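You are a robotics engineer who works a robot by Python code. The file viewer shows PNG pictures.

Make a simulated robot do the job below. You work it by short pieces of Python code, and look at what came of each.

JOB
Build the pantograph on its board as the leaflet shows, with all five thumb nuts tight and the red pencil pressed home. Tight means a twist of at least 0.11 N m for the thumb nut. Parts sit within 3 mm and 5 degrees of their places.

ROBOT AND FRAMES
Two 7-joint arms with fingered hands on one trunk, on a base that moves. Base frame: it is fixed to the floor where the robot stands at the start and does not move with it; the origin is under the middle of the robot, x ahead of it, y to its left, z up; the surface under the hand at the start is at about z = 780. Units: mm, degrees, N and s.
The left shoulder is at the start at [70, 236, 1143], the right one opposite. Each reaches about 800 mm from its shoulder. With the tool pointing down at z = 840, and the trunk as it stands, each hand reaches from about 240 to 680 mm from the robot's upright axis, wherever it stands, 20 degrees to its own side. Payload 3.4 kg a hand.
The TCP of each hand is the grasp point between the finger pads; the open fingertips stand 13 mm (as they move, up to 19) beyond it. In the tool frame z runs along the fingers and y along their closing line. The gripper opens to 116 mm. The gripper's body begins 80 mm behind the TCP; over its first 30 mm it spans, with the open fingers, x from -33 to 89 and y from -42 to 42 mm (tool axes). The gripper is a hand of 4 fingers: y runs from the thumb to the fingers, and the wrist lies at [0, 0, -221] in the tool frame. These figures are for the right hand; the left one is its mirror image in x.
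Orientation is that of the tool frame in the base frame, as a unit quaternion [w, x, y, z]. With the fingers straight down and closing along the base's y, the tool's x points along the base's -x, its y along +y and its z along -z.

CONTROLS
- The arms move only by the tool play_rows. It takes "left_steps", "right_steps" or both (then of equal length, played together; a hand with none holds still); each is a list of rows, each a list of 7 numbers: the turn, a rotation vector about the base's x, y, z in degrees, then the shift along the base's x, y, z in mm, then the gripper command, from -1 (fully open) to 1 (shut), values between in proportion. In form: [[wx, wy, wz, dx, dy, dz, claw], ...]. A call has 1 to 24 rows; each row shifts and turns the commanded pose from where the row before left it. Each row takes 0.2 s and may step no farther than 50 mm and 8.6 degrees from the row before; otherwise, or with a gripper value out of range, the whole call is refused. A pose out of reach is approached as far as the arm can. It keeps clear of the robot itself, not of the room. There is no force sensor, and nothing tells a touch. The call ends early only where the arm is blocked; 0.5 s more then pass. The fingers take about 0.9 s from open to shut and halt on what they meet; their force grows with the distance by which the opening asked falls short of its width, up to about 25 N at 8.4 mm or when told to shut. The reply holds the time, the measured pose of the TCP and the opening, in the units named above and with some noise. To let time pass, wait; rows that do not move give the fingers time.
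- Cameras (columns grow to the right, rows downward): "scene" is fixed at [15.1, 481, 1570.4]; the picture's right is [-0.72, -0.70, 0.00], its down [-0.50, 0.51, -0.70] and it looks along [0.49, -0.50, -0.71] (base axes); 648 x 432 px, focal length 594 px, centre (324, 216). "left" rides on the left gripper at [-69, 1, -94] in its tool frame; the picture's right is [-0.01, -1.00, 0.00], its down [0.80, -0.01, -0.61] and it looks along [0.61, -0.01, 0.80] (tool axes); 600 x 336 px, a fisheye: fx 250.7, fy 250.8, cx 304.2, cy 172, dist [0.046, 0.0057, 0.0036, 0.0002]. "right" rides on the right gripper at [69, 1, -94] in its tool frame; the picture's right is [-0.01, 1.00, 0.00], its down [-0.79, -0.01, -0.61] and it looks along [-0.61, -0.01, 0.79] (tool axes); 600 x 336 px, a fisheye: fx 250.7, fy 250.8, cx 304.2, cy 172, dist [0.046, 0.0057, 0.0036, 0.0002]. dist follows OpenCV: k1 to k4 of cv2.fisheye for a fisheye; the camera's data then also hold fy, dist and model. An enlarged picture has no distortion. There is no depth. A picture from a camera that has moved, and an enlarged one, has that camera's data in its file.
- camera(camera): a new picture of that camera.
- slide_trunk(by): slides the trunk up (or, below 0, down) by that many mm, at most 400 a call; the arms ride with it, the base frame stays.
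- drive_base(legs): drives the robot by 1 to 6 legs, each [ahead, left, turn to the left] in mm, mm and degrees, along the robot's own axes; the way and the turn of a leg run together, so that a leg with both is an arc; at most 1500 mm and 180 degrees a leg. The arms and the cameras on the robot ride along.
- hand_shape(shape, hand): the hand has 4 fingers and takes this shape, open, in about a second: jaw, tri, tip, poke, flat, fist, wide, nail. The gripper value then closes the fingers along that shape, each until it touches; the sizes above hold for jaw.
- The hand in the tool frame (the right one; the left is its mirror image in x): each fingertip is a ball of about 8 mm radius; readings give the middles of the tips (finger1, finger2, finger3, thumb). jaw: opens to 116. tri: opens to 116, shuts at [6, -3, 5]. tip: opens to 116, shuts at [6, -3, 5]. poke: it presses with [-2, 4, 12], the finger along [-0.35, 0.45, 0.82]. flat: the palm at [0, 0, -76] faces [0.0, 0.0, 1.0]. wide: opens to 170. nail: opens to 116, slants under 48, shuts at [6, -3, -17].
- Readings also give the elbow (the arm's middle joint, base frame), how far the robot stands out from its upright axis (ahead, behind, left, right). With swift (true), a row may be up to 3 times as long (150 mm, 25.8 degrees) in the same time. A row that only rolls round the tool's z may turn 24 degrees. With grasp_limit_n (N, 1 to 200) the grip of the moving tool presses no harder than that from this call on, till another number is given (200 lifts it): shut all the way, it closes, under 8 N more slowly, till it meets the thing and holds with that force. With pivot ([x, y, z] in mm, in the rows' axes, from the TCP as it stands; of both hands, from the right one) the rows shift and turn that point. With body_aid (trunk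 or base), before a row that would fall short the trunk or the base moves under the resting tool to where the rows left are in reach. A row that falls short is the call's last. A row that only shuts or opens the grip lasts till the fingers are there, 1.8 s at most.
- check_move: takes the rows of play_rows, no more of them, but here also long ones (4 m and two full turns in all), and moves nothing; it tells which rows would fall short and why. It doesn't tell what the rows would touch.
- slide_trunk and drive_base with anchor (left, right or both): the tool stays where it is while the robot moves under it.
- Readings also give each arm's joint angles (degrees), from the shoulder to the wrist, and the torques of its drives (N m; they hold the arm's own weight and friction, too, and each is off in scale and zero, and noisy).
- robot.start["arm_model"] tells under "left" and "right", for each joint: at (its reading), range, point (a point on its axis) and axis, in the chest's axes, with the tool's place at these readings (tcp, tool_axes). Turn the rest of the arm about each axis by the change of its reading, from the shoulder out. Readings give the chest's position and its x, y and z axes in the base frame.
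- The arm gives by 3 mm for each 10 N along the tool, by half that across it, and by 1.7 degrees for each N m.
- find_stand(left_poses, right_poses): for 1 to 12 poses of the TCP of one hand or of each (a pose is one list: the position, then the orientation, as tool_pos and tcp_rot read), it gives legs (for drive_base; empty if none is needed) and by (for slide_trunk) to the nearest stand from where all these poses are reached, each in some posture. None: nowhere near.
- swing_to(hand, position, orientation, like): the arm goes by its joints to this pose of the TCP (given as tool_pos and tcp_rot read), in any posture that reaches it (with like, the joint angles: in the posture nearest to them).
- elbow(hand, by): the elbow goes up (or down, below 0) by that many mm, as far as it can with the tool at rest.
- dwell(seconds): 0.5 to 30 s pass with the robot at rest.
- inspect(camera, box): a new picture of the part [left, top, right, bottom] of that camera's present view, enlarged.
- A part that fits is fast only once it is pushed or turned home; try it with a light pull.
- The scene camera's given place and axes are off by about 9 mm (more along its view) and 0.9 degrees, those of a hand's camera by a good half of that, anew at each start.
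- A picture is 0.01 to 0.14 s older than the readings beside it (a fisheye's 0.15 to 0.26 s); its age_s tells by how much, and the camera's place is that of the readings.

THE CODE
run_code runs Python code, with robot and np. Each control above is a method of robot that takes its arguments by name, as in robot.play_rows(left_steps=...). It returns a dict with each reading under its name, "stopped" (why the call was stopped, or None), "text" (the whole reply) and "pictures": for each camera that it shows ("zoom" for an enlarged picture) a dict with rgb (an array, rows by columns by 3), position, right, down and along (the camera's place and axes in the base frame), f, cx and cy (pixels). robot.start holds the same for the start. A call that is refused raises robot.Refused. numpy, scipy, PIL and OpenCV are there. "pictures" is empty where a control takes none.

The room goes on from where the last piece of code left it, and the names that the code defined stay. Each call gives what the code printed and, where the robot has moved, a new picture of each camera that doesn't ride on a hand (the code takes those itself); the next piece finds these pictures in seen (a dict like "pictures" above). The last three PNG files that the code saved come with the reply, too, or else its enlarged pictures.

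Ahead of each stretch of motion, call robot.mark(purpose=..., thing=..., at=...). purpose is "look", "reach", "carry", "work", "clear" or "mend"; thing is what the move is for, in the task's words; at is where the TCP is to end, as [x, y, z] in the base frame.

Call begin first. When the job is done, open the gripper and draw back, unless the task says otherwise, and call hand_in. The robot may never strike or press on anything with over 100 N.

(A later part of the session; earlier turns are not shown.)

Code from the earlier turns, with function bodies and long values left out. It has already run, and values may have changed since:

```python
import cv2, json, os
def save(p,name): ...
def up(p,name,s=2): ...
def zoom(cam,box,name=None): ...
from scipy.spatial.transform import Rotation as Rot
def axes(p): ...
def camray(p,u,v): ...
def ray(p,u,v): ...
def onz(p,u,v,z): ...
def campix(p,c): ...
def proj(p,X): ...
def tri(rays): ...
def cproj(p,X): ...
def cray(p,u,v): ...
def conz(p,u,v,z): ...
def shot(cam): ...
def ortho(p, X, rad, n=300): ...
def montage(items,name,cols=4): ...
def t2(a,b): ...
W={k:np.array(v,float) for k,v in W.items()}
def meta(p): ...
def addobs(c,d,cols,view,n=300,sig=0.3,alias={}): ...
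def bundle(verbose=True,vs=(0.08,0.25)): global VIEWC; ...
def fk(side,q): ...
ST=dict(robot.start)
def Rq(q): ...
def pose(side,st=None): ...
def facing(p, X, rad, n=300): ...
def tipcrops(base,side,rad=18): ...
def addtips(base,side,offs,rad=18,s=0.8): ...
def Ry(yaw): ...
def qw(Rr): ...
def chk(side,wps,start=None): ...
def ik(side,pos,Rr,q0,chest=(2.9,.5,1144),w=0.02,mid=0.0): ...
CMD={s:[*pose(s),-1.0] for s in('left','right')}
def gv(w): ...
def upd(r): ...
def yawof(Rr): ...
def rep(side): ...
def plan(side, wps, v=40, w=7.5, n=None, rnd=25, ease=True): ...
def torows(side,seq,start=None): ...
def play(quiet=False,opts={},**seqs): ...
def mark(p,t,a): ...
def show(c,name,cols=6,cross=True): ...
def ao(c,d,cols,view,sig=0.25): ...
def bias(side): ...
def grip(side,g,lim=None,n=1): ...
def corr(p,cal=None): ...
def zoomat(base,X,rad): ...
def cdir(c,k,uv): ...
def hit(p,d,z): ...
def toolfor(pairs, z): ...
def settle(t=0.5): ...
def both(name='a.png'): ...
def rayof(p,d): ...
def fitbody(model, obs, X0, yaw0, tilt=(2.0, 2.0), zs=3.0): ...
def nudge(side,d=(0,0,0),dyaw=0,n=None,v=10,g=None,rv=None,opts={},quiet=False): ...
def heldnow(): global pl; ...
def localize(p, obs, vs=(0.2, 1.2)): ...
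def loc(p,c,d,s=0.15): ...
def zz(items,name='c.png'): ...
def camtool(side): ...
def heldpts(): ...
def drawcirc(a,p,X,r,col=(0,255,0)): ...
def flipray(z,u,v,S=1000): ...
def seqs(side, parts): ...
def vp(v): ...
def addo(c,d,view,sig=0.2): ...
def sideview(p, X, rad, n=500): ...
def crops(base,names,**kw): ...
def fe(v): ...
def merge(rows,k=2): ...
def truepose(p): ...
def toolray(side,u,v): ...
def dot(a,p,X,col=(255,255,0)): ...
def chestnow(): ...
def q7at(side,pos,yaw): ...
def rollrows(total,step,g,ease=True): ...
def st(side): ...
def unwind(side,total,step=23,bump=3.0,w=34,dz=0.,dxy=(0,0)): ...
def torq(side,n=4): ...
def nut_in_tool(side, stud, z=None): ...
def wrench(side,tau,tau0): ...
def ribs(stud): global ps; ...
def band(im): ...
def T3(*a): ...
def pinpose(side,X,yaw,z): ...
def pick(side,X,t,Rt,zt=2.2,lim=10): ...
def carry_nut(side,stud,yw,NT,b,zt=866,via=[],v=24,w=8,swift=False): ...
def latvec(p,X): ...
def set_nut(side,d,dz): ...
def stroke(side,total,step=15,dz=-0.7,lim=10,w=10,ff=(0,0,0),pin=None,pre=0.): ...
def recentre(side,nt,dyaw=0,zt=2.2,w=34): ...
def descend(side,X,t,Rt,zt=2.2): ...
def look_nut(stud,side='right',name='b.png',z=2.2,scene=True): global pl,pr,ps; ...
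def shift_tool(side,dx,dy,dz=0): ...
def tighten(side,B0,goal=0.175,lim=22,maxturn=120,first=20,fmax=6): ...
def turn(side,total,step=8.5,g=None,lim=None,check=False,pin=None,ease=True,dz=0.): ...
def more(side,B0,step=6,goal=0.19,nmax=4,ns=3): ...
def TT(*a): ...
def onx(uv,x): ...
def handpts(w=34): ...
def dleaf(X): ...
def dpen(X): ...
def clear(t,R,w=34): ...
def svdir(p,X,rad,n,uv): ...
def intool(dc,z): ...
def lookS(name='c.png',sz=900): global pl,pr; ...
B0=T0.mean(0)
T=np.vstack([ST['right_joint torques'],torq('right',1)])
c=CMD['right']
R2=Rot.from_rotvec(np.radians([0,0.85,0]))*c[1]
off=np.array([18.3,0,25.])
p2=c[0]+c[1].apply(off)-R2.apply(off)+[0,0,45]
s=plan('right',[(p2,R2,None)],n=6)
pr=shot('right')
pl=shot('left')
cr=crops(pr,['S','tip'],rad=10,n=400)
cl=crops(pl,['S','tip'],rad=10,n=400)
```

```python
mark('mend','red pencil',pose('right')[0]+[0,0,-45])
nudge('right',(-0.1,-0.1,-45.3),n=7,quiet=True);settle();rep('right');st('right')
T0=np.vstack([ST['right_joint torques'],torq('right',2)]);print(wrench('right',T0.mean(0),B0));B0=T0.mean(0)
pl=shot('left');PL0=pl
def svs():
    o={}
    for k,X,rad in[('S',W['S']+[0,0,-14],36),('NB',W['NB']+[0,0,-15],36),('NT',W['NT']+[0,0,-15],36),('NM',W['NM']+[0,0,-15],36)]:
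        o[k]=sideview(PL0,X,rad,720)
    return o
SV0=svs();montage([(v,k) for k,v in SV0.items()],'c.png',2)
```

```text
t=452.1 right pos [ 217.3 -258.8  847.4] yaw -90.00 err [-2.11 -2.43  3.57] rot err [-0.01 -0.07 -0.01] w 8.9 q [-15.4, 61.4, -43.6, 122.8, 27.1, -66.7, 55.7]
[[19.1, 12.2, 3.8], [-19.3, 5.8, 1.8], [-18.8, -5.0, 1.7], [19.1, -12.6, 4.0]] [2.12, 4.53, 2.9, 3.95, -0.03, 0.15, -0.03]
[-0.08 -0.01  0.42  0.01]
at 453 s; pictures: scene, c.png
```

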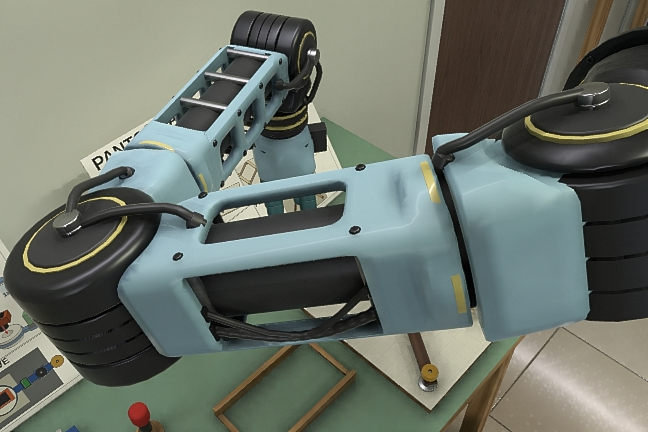

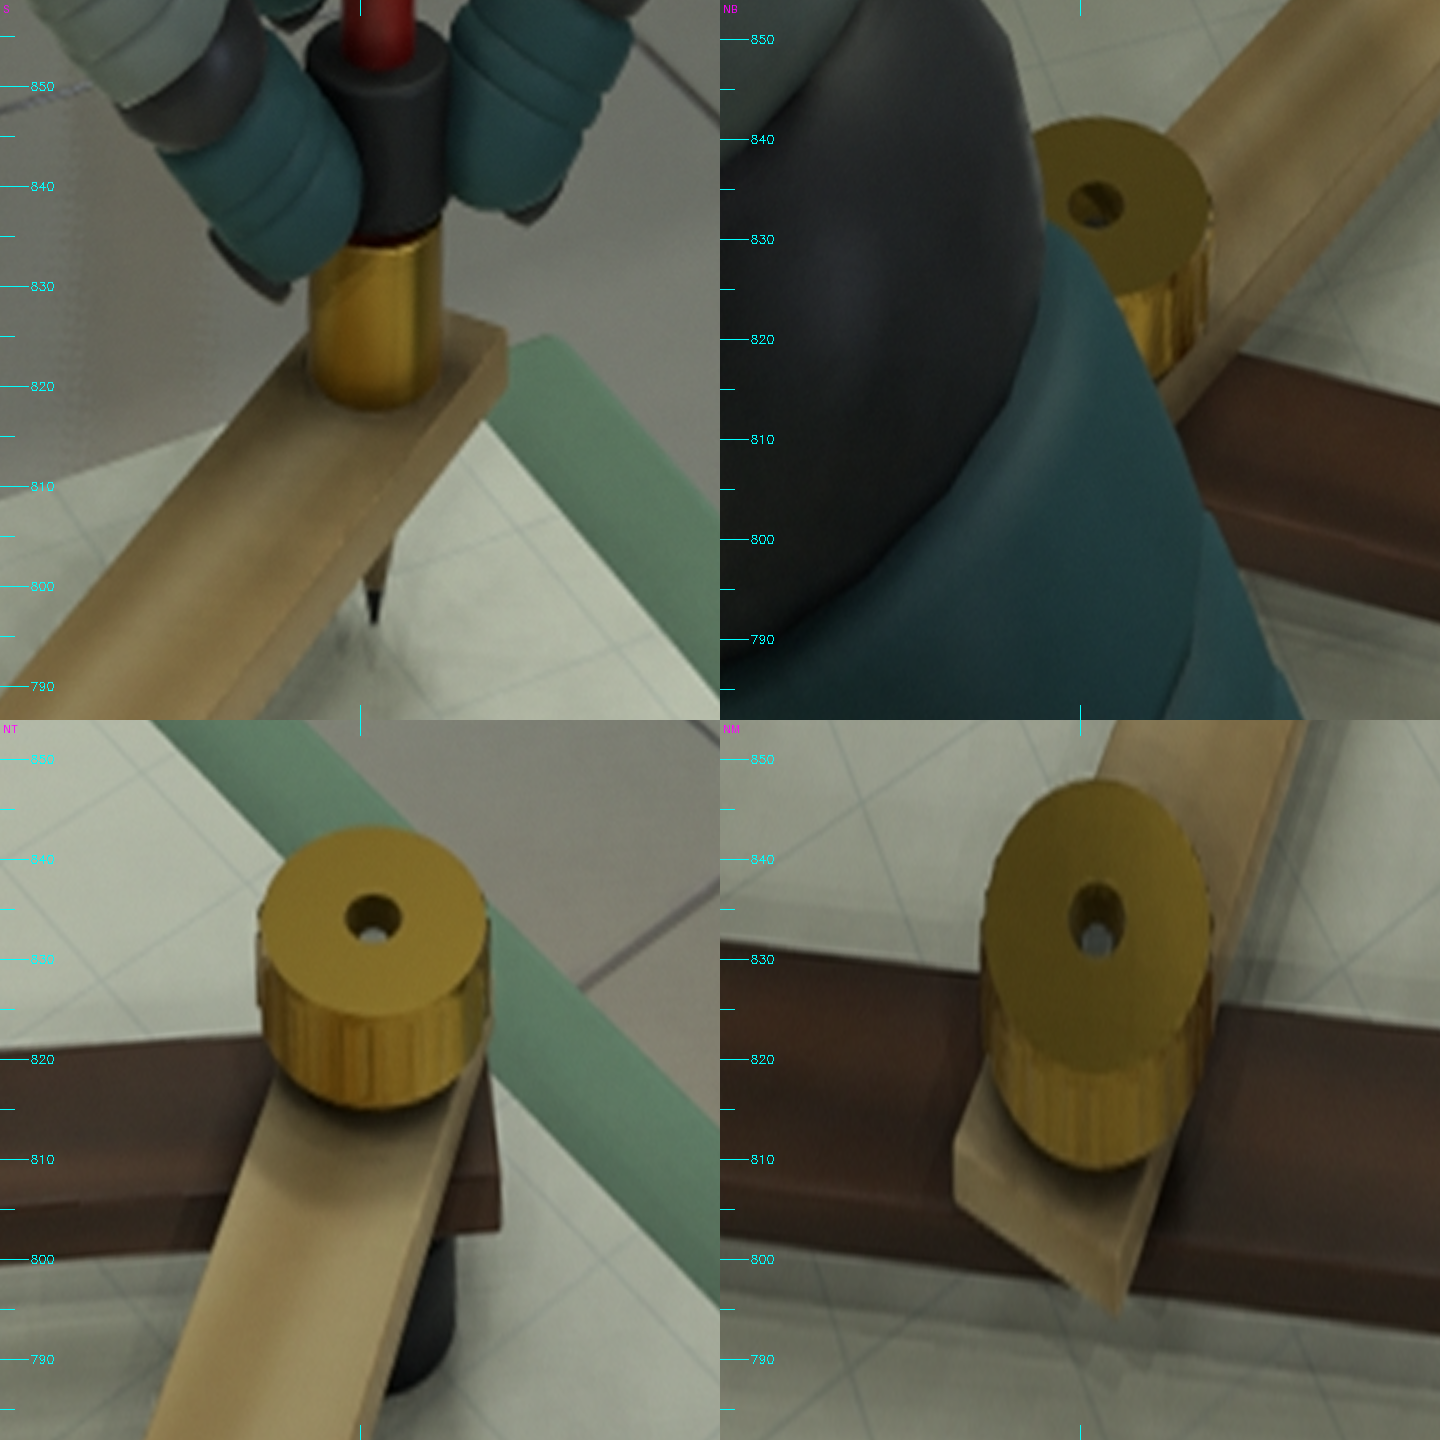

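```python
def track(a0,a1,box,sr=70):
    x0,y0,x1,y1=box;T_=a0[y0:y1,x0:x1].astype(np.float32);X0=max(x0-25,0);Y0=max(y0-30,0)
    I=a1[Y0:min(y1+sr,720),X0:min(x1+25,720)].astype(np.float32);m=cv2.matchTemplate(I,T_,cv2.TM_CCOEFF_NORMED)
    j,i=np.unravel_index(m.argmax(),m.shape)
    def sub(a,b,c): return 0.5*(a-c)/(a-2*b+c) if a-2*b+c<0 else 0
    di=sub(*m[j,i-1:i+2]) if 0<i<m.shape[1]-1 else 0;dj=sub(*m[j-1:j+2,i]) if 0<j<m.shape[0]-1 else 0
    return np.array([(X0+i+di-x0)/10,-(Y0+j+dj-y0)/10,m.max()])
BOX=dict(collar=('S',(325,40,440,120)),sock=('S',(300,365,450,425)),tip=('S',(355,585,392,635)),ref=('S',(520,320,600,400)),NB=('NB',(340,170,420,240)),NT=('NT',(320,160,430,240)),NM=('NM',(330,150,430,250)))
def meas(n=2):
    T=np.vstack([ST['right_joint torques']]+([torq('right',n-1)] if n>1 else []));w=wrench('right',T.mean(0),B0)
    sv=svs();o={k:track(SV0[v],sv[v],b_) for k,(v,b_) in BOX.items()}
    print('F',np.round(w[:3],1),' '.join(f"{k}({x[0]:.2f},{x[1]:.2f})" for k,x in o.items()),'rel %.2f'%(o['collar'][1]-o['sock'][1]),'q %.2f'%min(x[2] for x in o.values()))
    return w,o,sv
mark('work','red pencil',pose('right')[0]+[0,0,-4])
ims=[]
for i in range(4):
    nudge('right',(0,0,-1.5),n=1,quiet=True);settle();w,o,sv=meas(1);ims.append((sv['S'],'%d F=%.1f'%(i,w[2])))
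    if w[2]>11: break
montage(ims,'c.png',2)
```

```text
F [ 0.  -0.4 -0.2] collar(0.42,-0.92) sock(0.07,-0.17) tip(0.38,-0.96) ref(0.04,0.04) NB(0.02,0.06) NT(0.01,0.09) NM(0.02,0.06) rel -0.75 q 0.99
F [ 0.1 -0.1  0.1] collar(0.40,-0.92) sock(0.05,-0.20) tip(0.38,-0.97) ref(0.01,0.02) NB(0.02,0.04) NT(-0.00,0.07) NM(-0.01,0.02) rel -0.72 q 0.99
F [0.9 0.4 3.2] collar(0.49,-2.67) sock(0.37,-1.56) tip(0.44,-2.45) ref(-0.06,0.08) NB(0.01,0.13) NT(-0.07,0.27) NM(-0.18,1.08) rel -1.11 q 0.97
F [0.6 0.7 6.6] collar(0.07,-3.16) sock(0.35,-1.88) tip(0.47,-2.46) ref(0.06,0.07) NB(0.04,-0.10) NT(0.04,0.09) NM(-0.16,0.85) rel -1.28 q 0.96
at 457 s; pictures: scene, c.png
```

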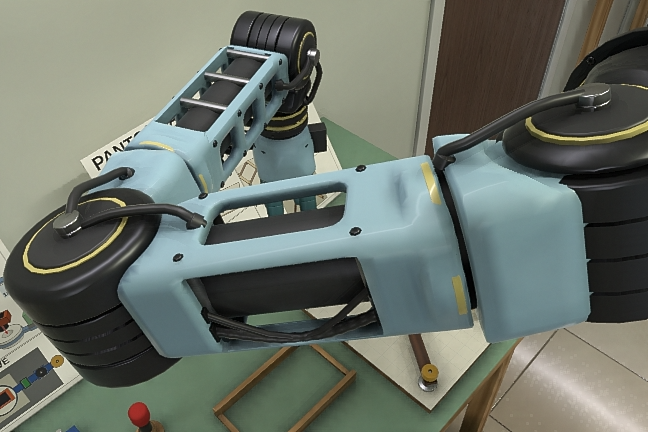

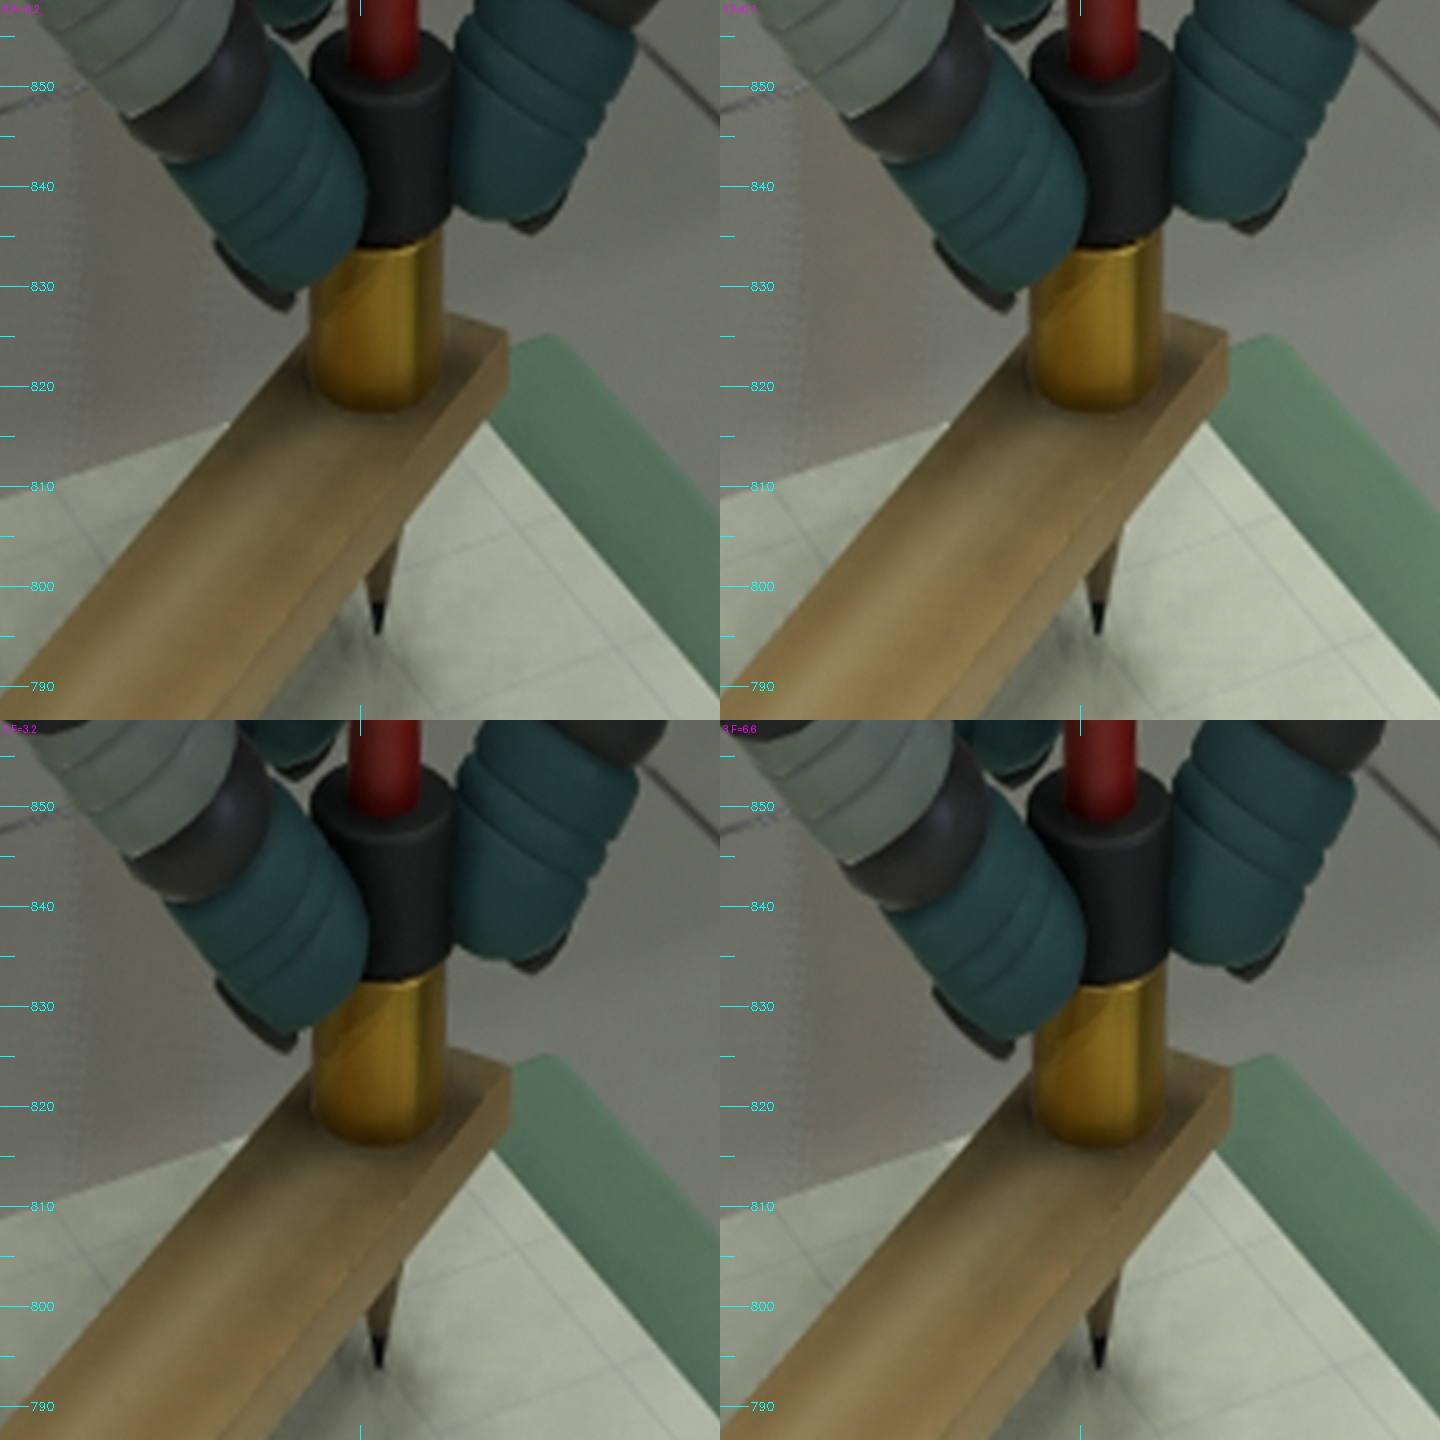

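```python
RL=Rot.from_rotvec(np.radians([-16,0,0]))*Ry(35)
F1=np.array([-19,6.5,1.5])
tgL=W['NA']+[0,2.5,1.0+8+9]-RL.apply(F1);print(tgL)
for nm,p in dict(f1=F1,th=[-19,-6.5,1.5],f2=[19,6.5,1.5],f3=[19,-6.5,1.5],kn=[-19,44,-36]).items(): print(nm,tgL+RL.apply(p))
c=CMD['left'][0]
sL=plan('left',[(tgL+[-3,12,38],RL,gv(6)),(tgL,None,None)],v=32,w=6,rnd=16)
print(len(sL),robot.check_move(left_steps=torows('left',sL+[[tgL-[0,0,18],RL,gv(6)]]))['text'])
print(ST['left_elbow'] if 'left_elbow' in ST else [k for k in ST],ST['right_elbow'] if 'right_elbow' in ST else '')
print(ik('left',tgL-[0,0,14],RL,np.array(ST['left_joint angles']),chest=chestnow()))
```

```text
[435.32 -94.2  856.81]
f1 [447.16 -79.02 850.9 ]
th [454.61 -89.26 853.84]
f2 [416.03 -99.97 856.91]
f3 [ 423.48 -110.21  859.84]
kn [425.65 -39.15 878.48]
12 every row is in reach
left fingertips at the last pose, as now bent (base frame): [[437.0, -65.0, 827.0], [406.0, -87.0, 832.0], [434.0, -126.0, 843.0], [466.0, -105.0, 838.0]]
[266.9, 415.2, 1291.8] [51.4, -466.5, 1213.7]
(array([  49.9 ,   -3.83,  -89.9 ,   48.55, -113.53,   53.54,   -0.65]), np.float64(0.03647983833571638))
at 457 s; pictures: scene
```

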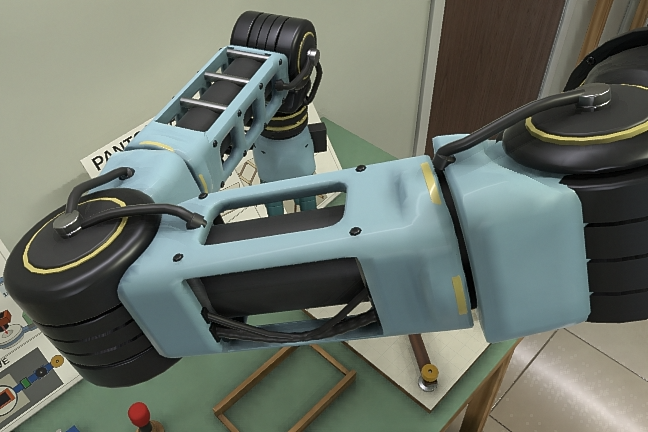

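```python
mark('reach','long light bar',tgL)
sR=plan('right',[(CMD['right'][0]+[0,0,3.5],None,None)],n=2)
play(quiet=True,opts=dict(grasp_limit_n=22),left=sL,right=sR);settle();rep('left');st('left');rep('right')
TL=np.vstack([ST['left_joint torques'],torq('left',2)]);BL=TL.mean(0);print(wrench('right',ST['right_joint torques'],B0))
pl=shot('left');pr=shot('right');up(pl,'a.png')
cl=crops(pl,['NA','NB','NM','NT']);show(cl,'b.png',4)
montage([(sideview(pl,W['S']+[0,0,-14],36,720),'S')],'c.png',1)
```

```text
t=460.7 left pos [436.5 -96.6 857.2] yaw 34.20 err [ 1.18 -2.4   0.39] rot err [-0.03  0.04  0.25] w 6.1 q [51.0, -1.3, -89.4, 54.5, -115.0, 55.6, 2.9]
[[-18.9, 11.3, 5.0], [18.7, 10.5, 5.0], [18.8, -10.7, 4.8], [-19.0, -11.2, 3.5]] [14.99, -2.91, 3.11, 3.78, 0.16, -0.19, -0.04]
t=460.7 right pos [ 217.8 -257.8  844.7] yaw -89.92 err [-1.61 -1.43  3.37] rot err [-0.01 -0.07  0.08] w 9.2 q [-15.3, 61.0, -43.7, 122.3, 27.0, -66.5, 55.5]
[-0.33 -0.48 -0.91  0.02]
at 462 s; pictures: scene, a.png, b.png, c.png
```

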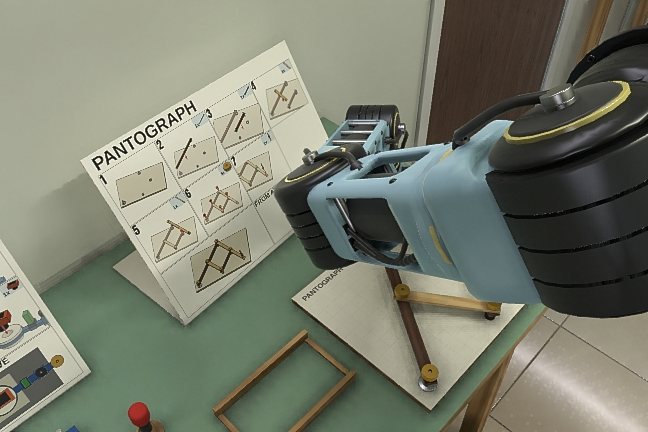

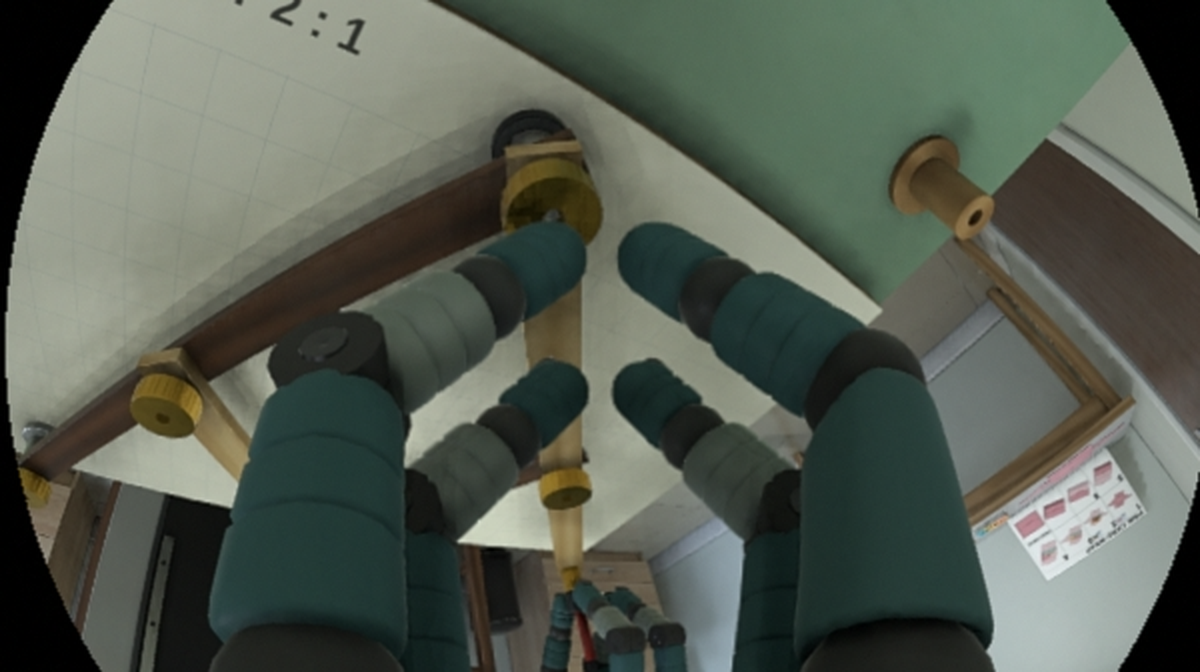

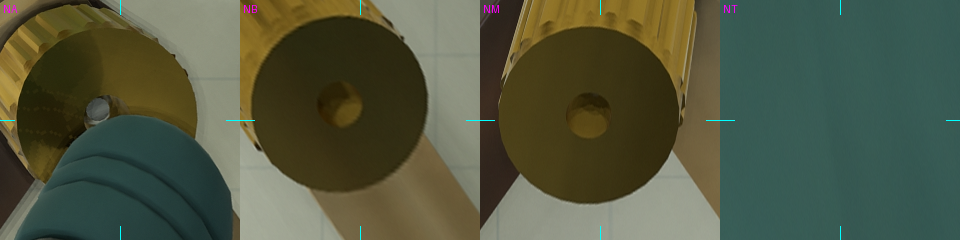

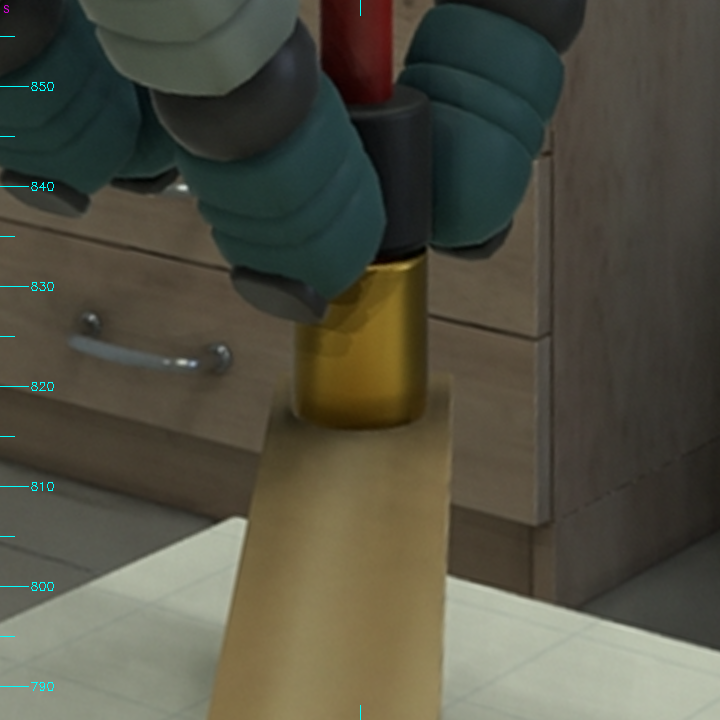

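```python
loc(pl,cl,dict(NA=(106,117),NB=(340,104),NM=(588,115)),s=0.5);t,Rt=truepose(pl)
f1=t+Rt.apply([-18.9,11.0,4.8]);print(f1,t+Rt.apply([-19,-11,4.5]))
d=np.r_[W['NA'][:2]+[-1.5,2.0],832.9+8]-f1;print(d)
if np.hypot(*d[:2])<6 and -14<d[2]<0:
    mark('work','long light bar',t+d+[0,0,-2])
    c=CMD['left'][0]
    s=seqs('left',[([(c+d*[1,1,.4],None,None)],dict(n=1)),([(c+d+[0,0,-3.0],None,None)],dict(n=4))])
    play(quiet=True,left=s);settle();rep('left');st('left')
    TL=np.vstack([ST['left_joint torques'],torq('left',1)]);print('L',wrench('left',TL.mean(0),BL),'R',wrench('right',ST['right_joint torques'],B0))
    pl=shot('left');up(pl,'a.png');montage([(sideview(pl,W['S']+[0,0,-14],36,720),'S'),(sideview(pl,W['S']+[0,0,-2],12,720),'S')],'c.png',2)
```

```text
view [-0.11  0.07  0.05  0.87  0.72  0.53] res [0.17 0.29 0.23]
left true [436.76 -96.76 857.68] true-cmd [ 1.44 -2.56  0.86] [-0.31  0.01  0.29] true-read [ 0.26 -0.16  0.48]
[445.84 -79.01 847.49] [458.63 -96.1  852.82]
[-0.19 -0.51 -6.59]
t=463.8 left pos [435.1 -96.3 850. ] yaw 34.10 err [-0.03 -1.59  2.78] rot err [-0.   -0.08  0.16] w 6.3 q [50.3, -2.6, -89.6, 52.0, -115.0, 54.6, 1.8]
[[-19.2, 9.1, 3.5], [18.7, 10.5, 5.0], [18.8, -10.7, 4.8], [-19.0, -11.2, 3.5]] [12.12, -1.42, 1.15, 2.78, 0.12, -0.07, -0.05]
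L [-1.14  0.64  8.88 -0.01] R [-0.62 -0.33 -0.45  0.06]
at 464 s; pictures: scene, a.png, c.png
```

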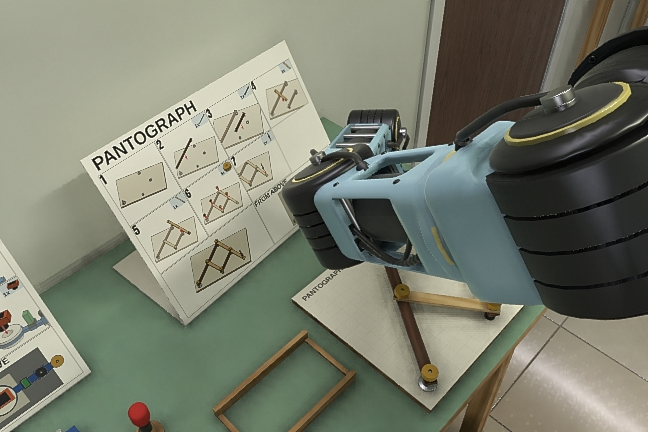

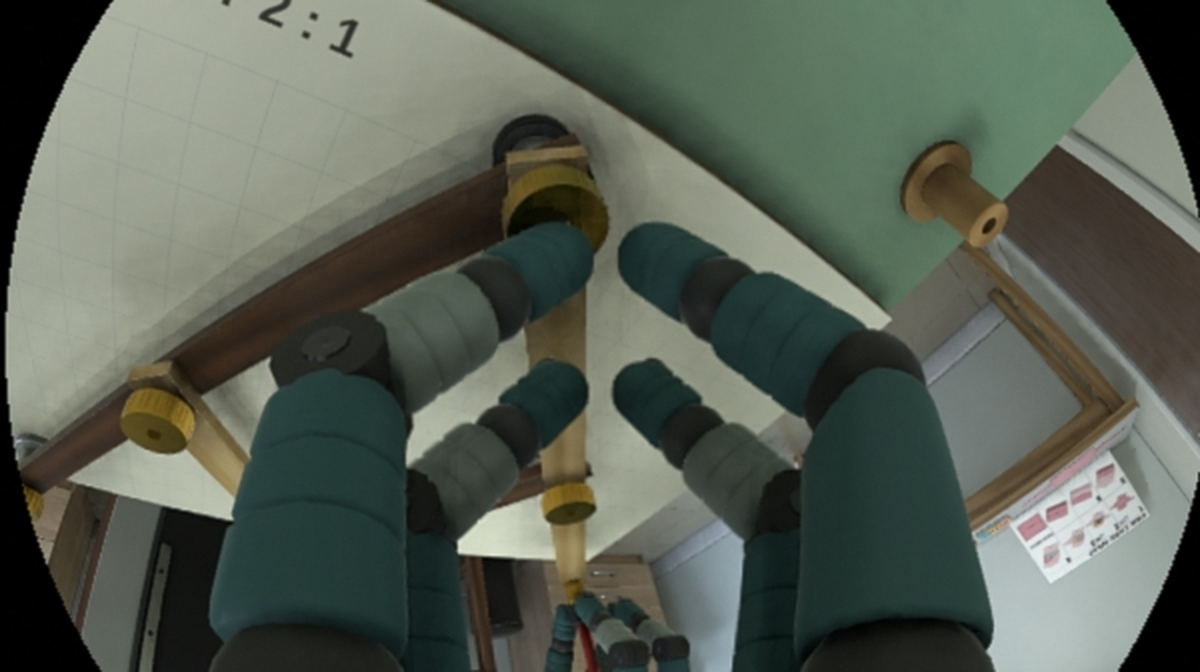

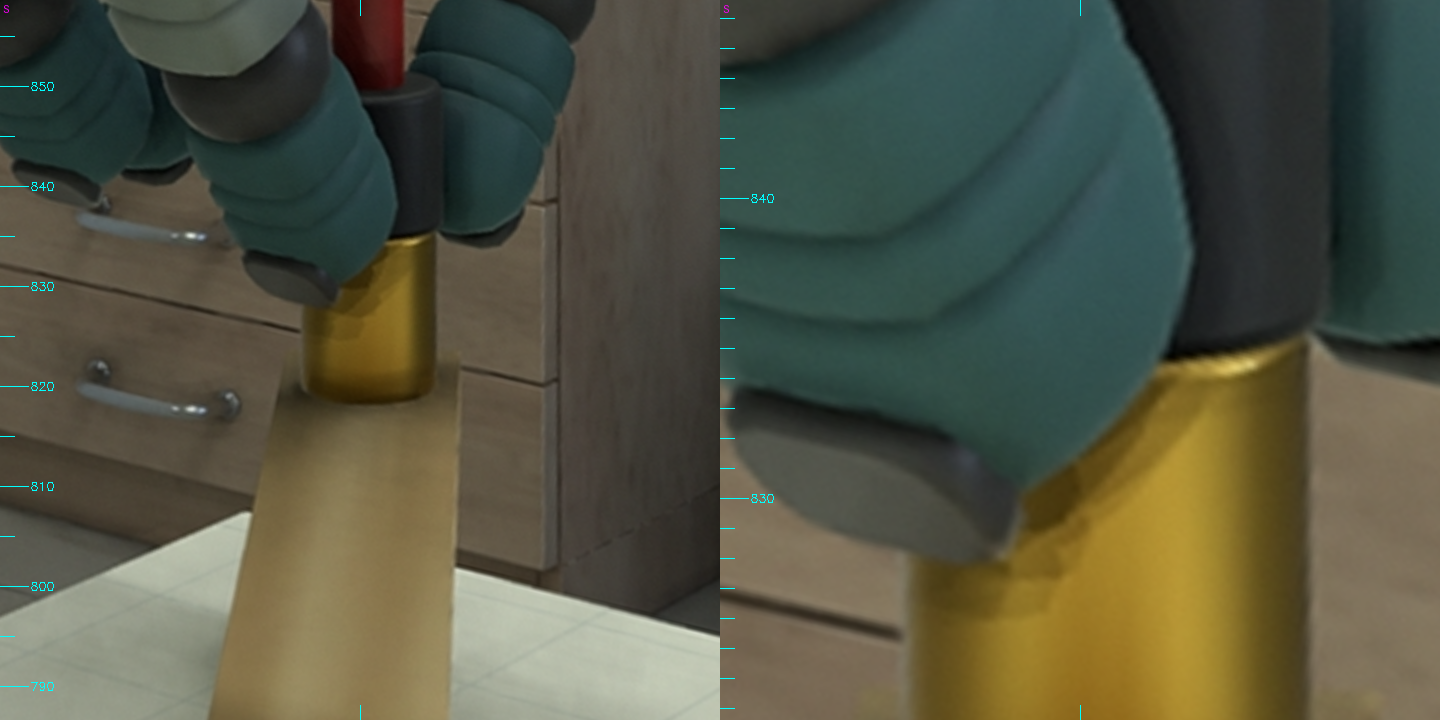

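```python
def lk(name='c.png'):
    global pl,pr
    TL=np.vstack([ST['left_joint torques']]);TR=np.vstack([ST['right_joint torques']]);settle()
    TL=np.vstack([TL,ST['left_joint torques']]);TR=np.vstack([TR,ST['right_joint torques']])
    wl=wrench('left',TL.mean(0),BL);wr=wrench('right',TR.mean(0),B0);print('L',wl,'R',wr,ST['left_fingertips'][0])
    pl=shot('left');pr=shot('right');z=zoomat(pr,W['S'],20)
    a=[(sideview(pl,W['S']+[0,0,-14],36,600),'S'),(sideview(pl,W['S']+[0,0,-2],12,600),'S'),(cv2.resize(np.asarray(z['rgb']).astype(np.uint8),(600,600)),'r')];montage(a,name,3);return wl,wr
mark('work','red pencil',pose('right')[0]+[0,0,-1.5])
sL=plan('left',[(CMD['left'][0]+[0,0,-3.0],None,None)],n=3,ease=False);sR=plan('right',[(CMD['right'][0]+[0,0,-4.2],None,None)],n=3,ease=False)
play(quiet=True,opts=dict(grasp_limit_n=25),left=sL,right=sR);settle();rep('left');rep('right');lk()
```

```text
t=466.1 left pos [435.1 -97.1 849.1] yaw 34.12 err [-0.03 -2.39  4.88] rot err [ 0.07 -0.3   0.19] w 6.3 q [50.3, -2.8, -89.7, 51.6, -115.1, 54.5, 1.8]
t=466.1 right pos [ 215.2 -256.4  843.3] yaw -90.00 err [-4.21 -0.03  6.17] rot err [ 0.31 -0.24 -0.  ] w 9.2 q [-15.4, 61.0, -43.7, 121.9, 27.1, -65.9, 55.3]
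L [-1.97  2.56 18.18 -0.04] R [ 0.02 -1.08  8.65  0.01] [-19.2, 9.1, 3.5]
at 467 s; pictures: scene, c.png
```

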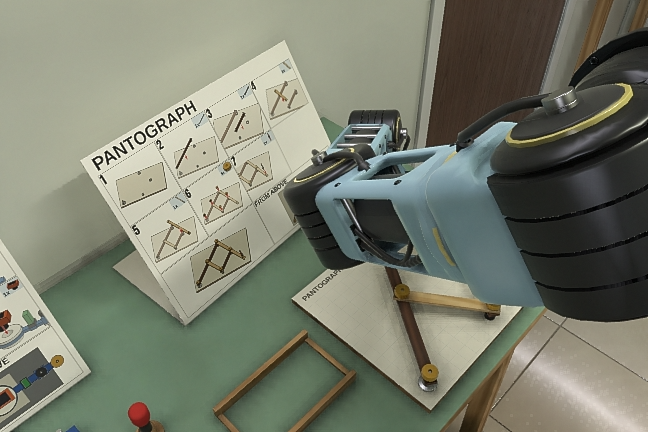

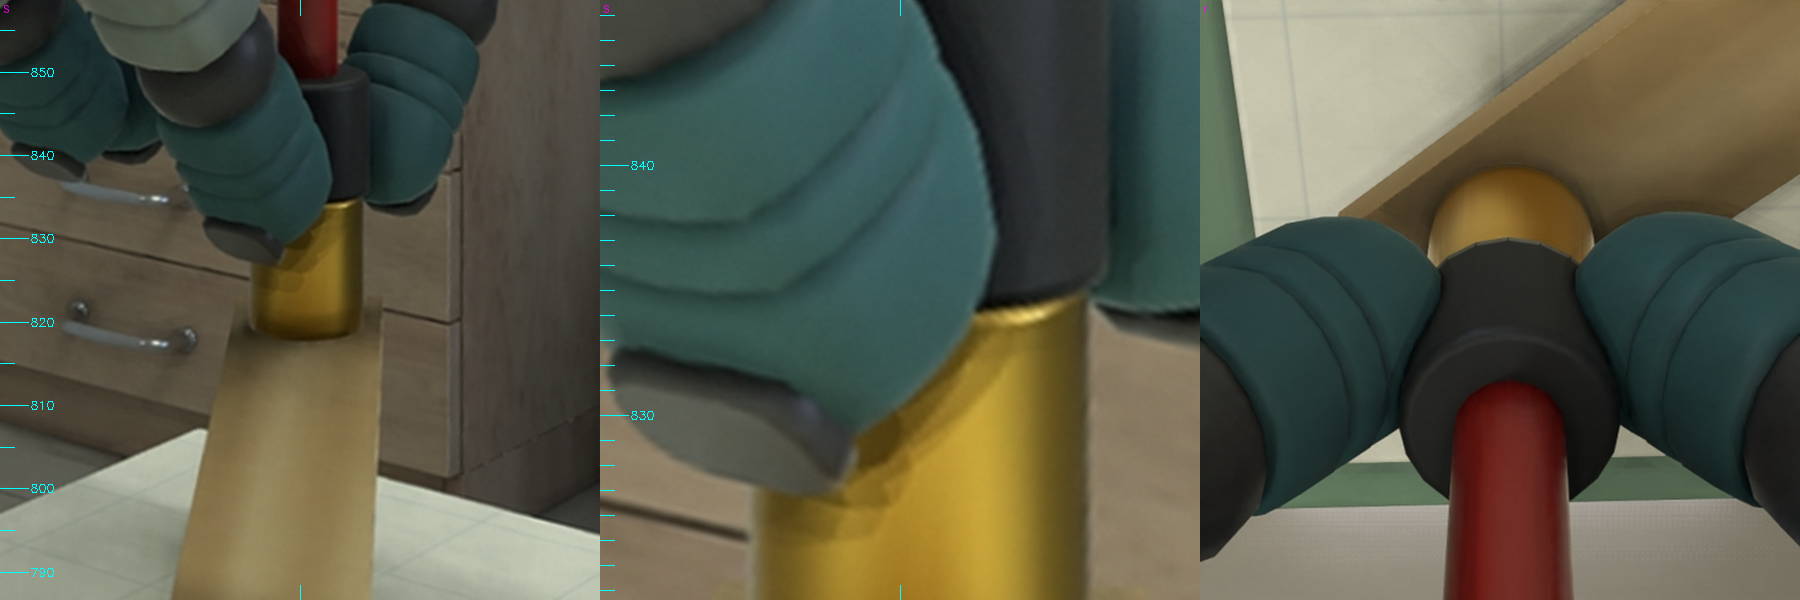

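```python
mark('work','red pencil',pose('right')[0]+[0,0,-0.5])
sL=plan('left',[(CMD['left'][0]+[0,0,-1.2],None,None)],n=2,ease=False);sR=plan('right',[(CMD['right'][0]+[0.2,0,-2.8],None,None)],n=2,ease=False)
play(quiet=True,left=sL,right=sR);settle();rep('left');rep('right');lk()
```

```text
t=468.1 left pos [436.7 -98.1 850.8] yaw 33.98 err [ 1.57 -3.39  7.78] rot err [ 0.04 -0.57  0.08] w 6.2 q [50.4, -3.0, -89.7, 51.4, -115.2, 54.4, 1.7]
t=468.1 right pos [ 216.3 -257.3  843.6] yaw -90.00 err [-3.31 -0.93  9.27] rot err [ 0.39 -0.32 -0.  ] w 9.6 q [-15.4, 60.9, -43.7, 121.8, 27.0, -65.7, 55.2]
L [-2.12  4.66 22.76 -0.03] R [ 1.11 -1.76 12.25  0.  ] [-18.9, 10.2, 3.7]
at 469 s; pictures: scene, c.png
```

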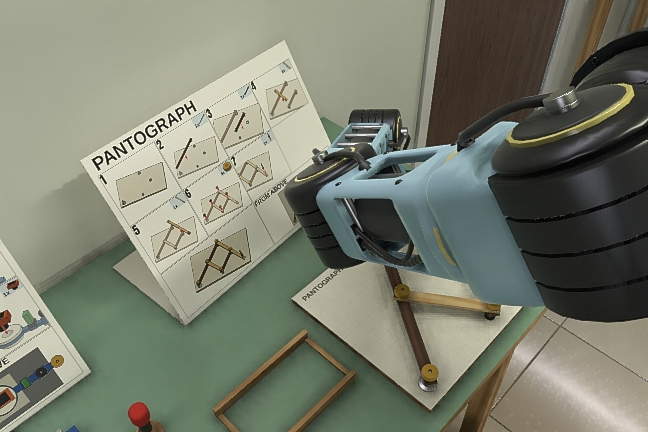

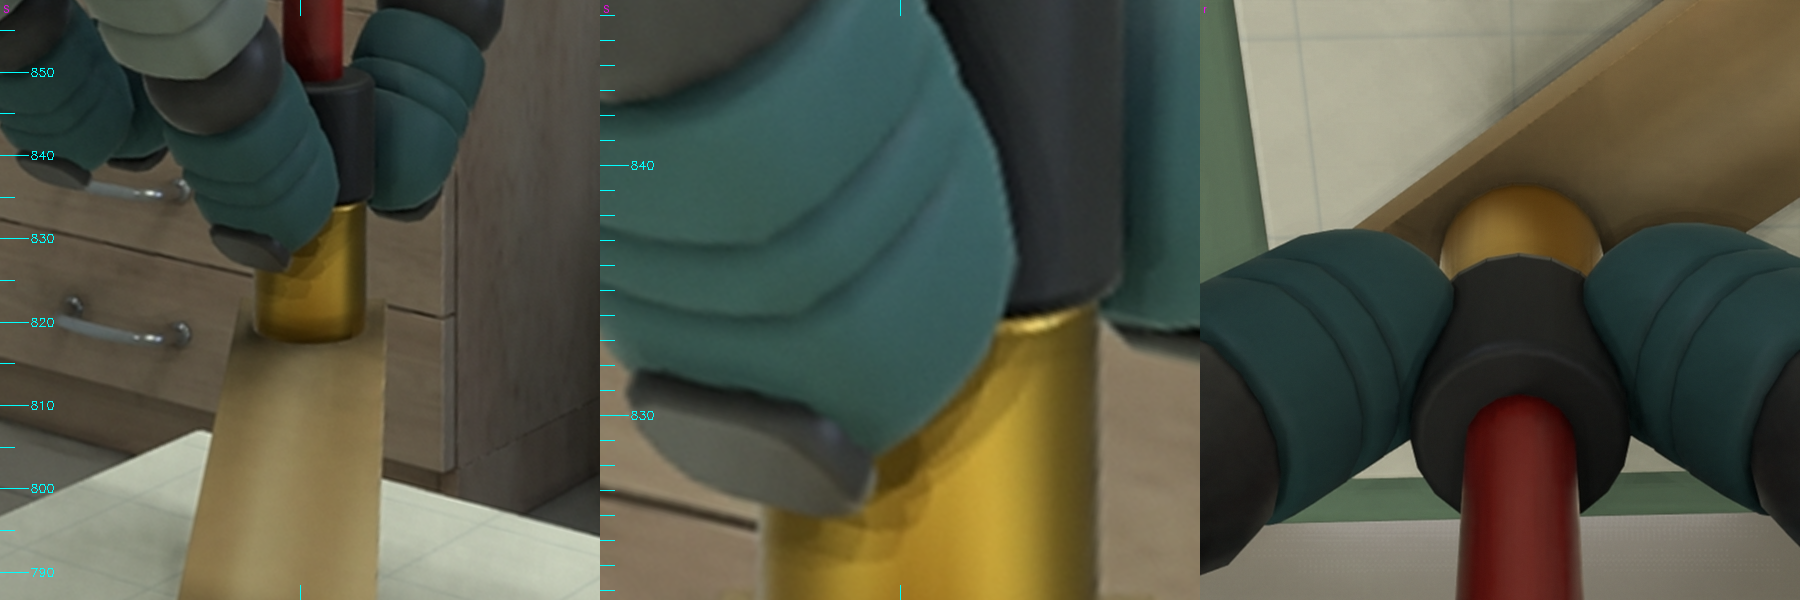

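```python
mark('work','red pencil',pose('right')[0]+[0,0,-0.5])
nudge('right',(0.2,0.3,-2.2),n=1,quiet=True);settle();rep('right');lk()
```

```text
t=469.8 right pos [ 216.5 -256.9  843. ] yaw -90.00 err [-3.31 -0.83 10.87] rot err [ 0.56 -0.32 -0.  ] w 9.7 q [-15.3, 60.8, -43.7, 121.6, 27.2, -65.6, 55.0]
L [-1.98  5.28 24.91 -0.05] R [ 2.78 -0.46 17.64 -0.  ] [-18.7, 11.0, 5.1]
at 470 s; pictures: scene, c.png
```

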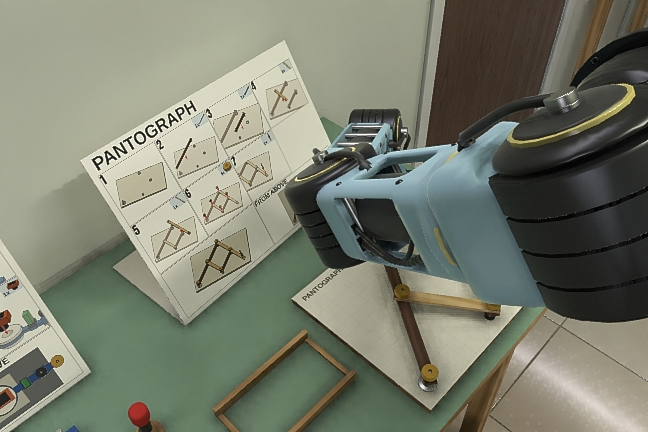

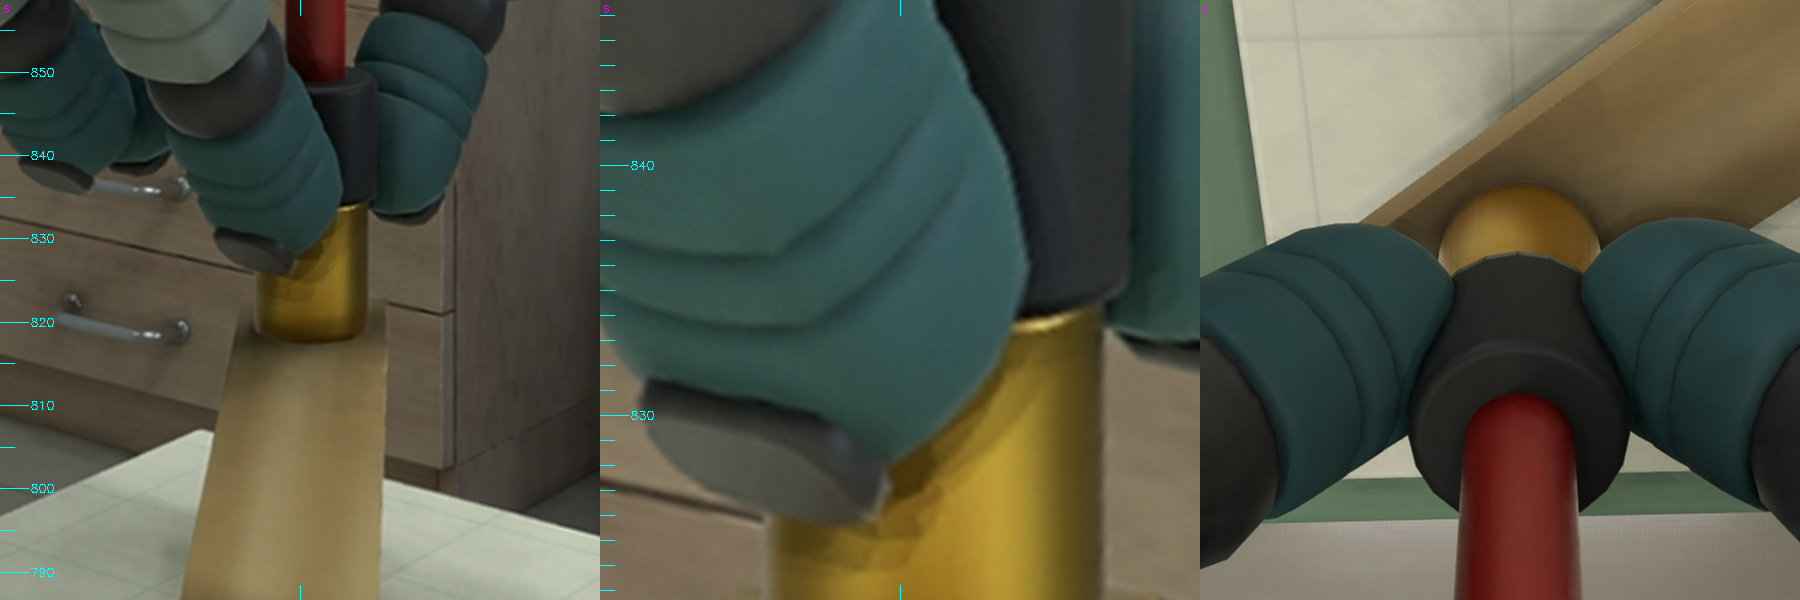

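```python
mark('work','red pencil',pose('right')[0]+[0,0,3])
sL=plan('left',[(CMD['left'][0]+[0,0,4.8],None,None)],n=4,ease=False);sR=plan('right',[(CMD['right'][0]+[-0.4,-0.3,9.4],None,None)],n=4,ease=False)
play(quiet=True,left=sL,right=sR);settle();rep('left');rep('right');lk()
```

```text
t=472.3 left pos [436.  -99.8 852.3] yaw 33.86 err [ 0.87 -5.09  4.48] rot err [-0.19 -0.29 -0.03] w 5.7 q [50.6, -2.3, -89.7, 52.8, -115.2, 54.6, 2.2]
t=472.3 right pos [ 217.  -257.6  845.9] yaw -90.00 err [-2.41 -1.23  4.37] rot err [ 0.07  0.01 -0.01] w 9.4 q [-15.4, 61.1, -43.7, 122.6, 26.8, -66.8, 55.7]
L [-0.54  6.28 14.27 -0.07] R [-0.46 -0.98 -0.38 -0.01] [-19.3, 13.6, 5.0]
at 473 s; pictures: scene, c.png
```

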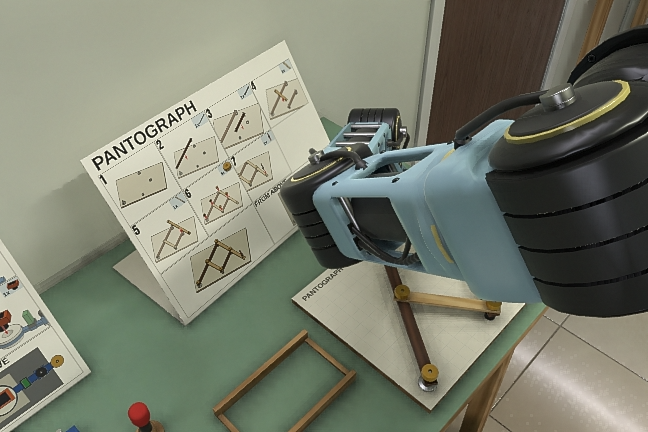

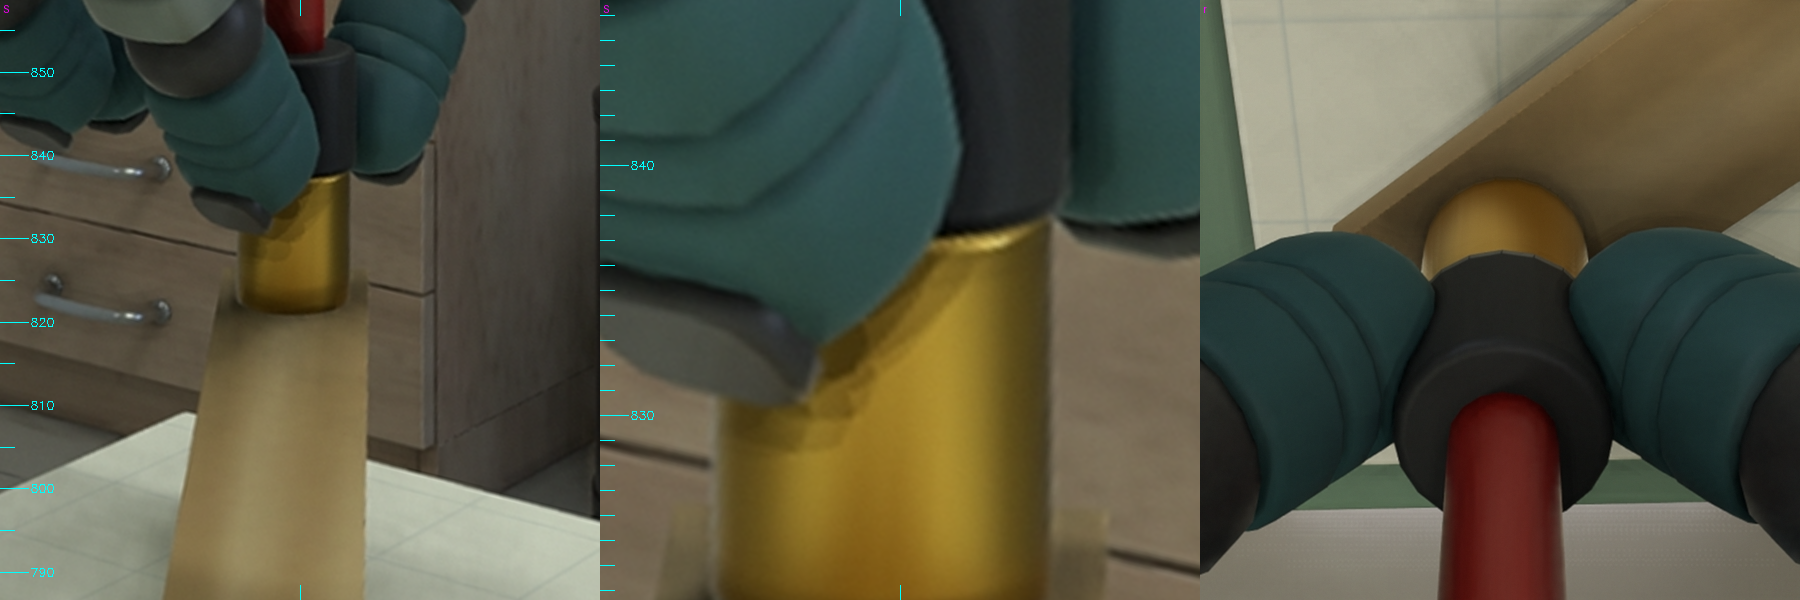

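```python
mark('work','red pencil',pose('right')[0]+[0,0,2.5])
sL=plan('left',[(CMD['left'][0]+[0,0,2.5],None,None)],n=2,ease=False);sR=plan('right',[(CMD['right'][0]+[0,0,2.7],None,None)],n=2,ease=False)
play(quiet=True,left=sL,right=sR);settle();rep('left');rep('right');lk();up(pl,'a.png')
```

```text
t=474.2 left pos [434.9 -98.1 851.4] yaw 33.86 err [-0.23 -3.39  1.08] rot err [-0.12 -0.15 -0.05] w 5.5 q [50.5, -1.6, -89.8, 53.9, -115.3, 54.7, 2.6]
t=474.2 right pos [ 216.6 -257.7  849.2] yaw -90.00 err [-2.81 -1.33  4.97] rot err [ 0.07 -0.16 -0.  ] w 9.4 q [-15.6, 61.5, -43.5, 123.3, 26.9, -67.0, 56.0]
L [-0.58  5.    8.56 -0.05] R [-1.19 -1.58 -0.35  0.06] [-19.3, 12.2, 5.7]
at 475 s; pictures: scene, c.png, a.png
```

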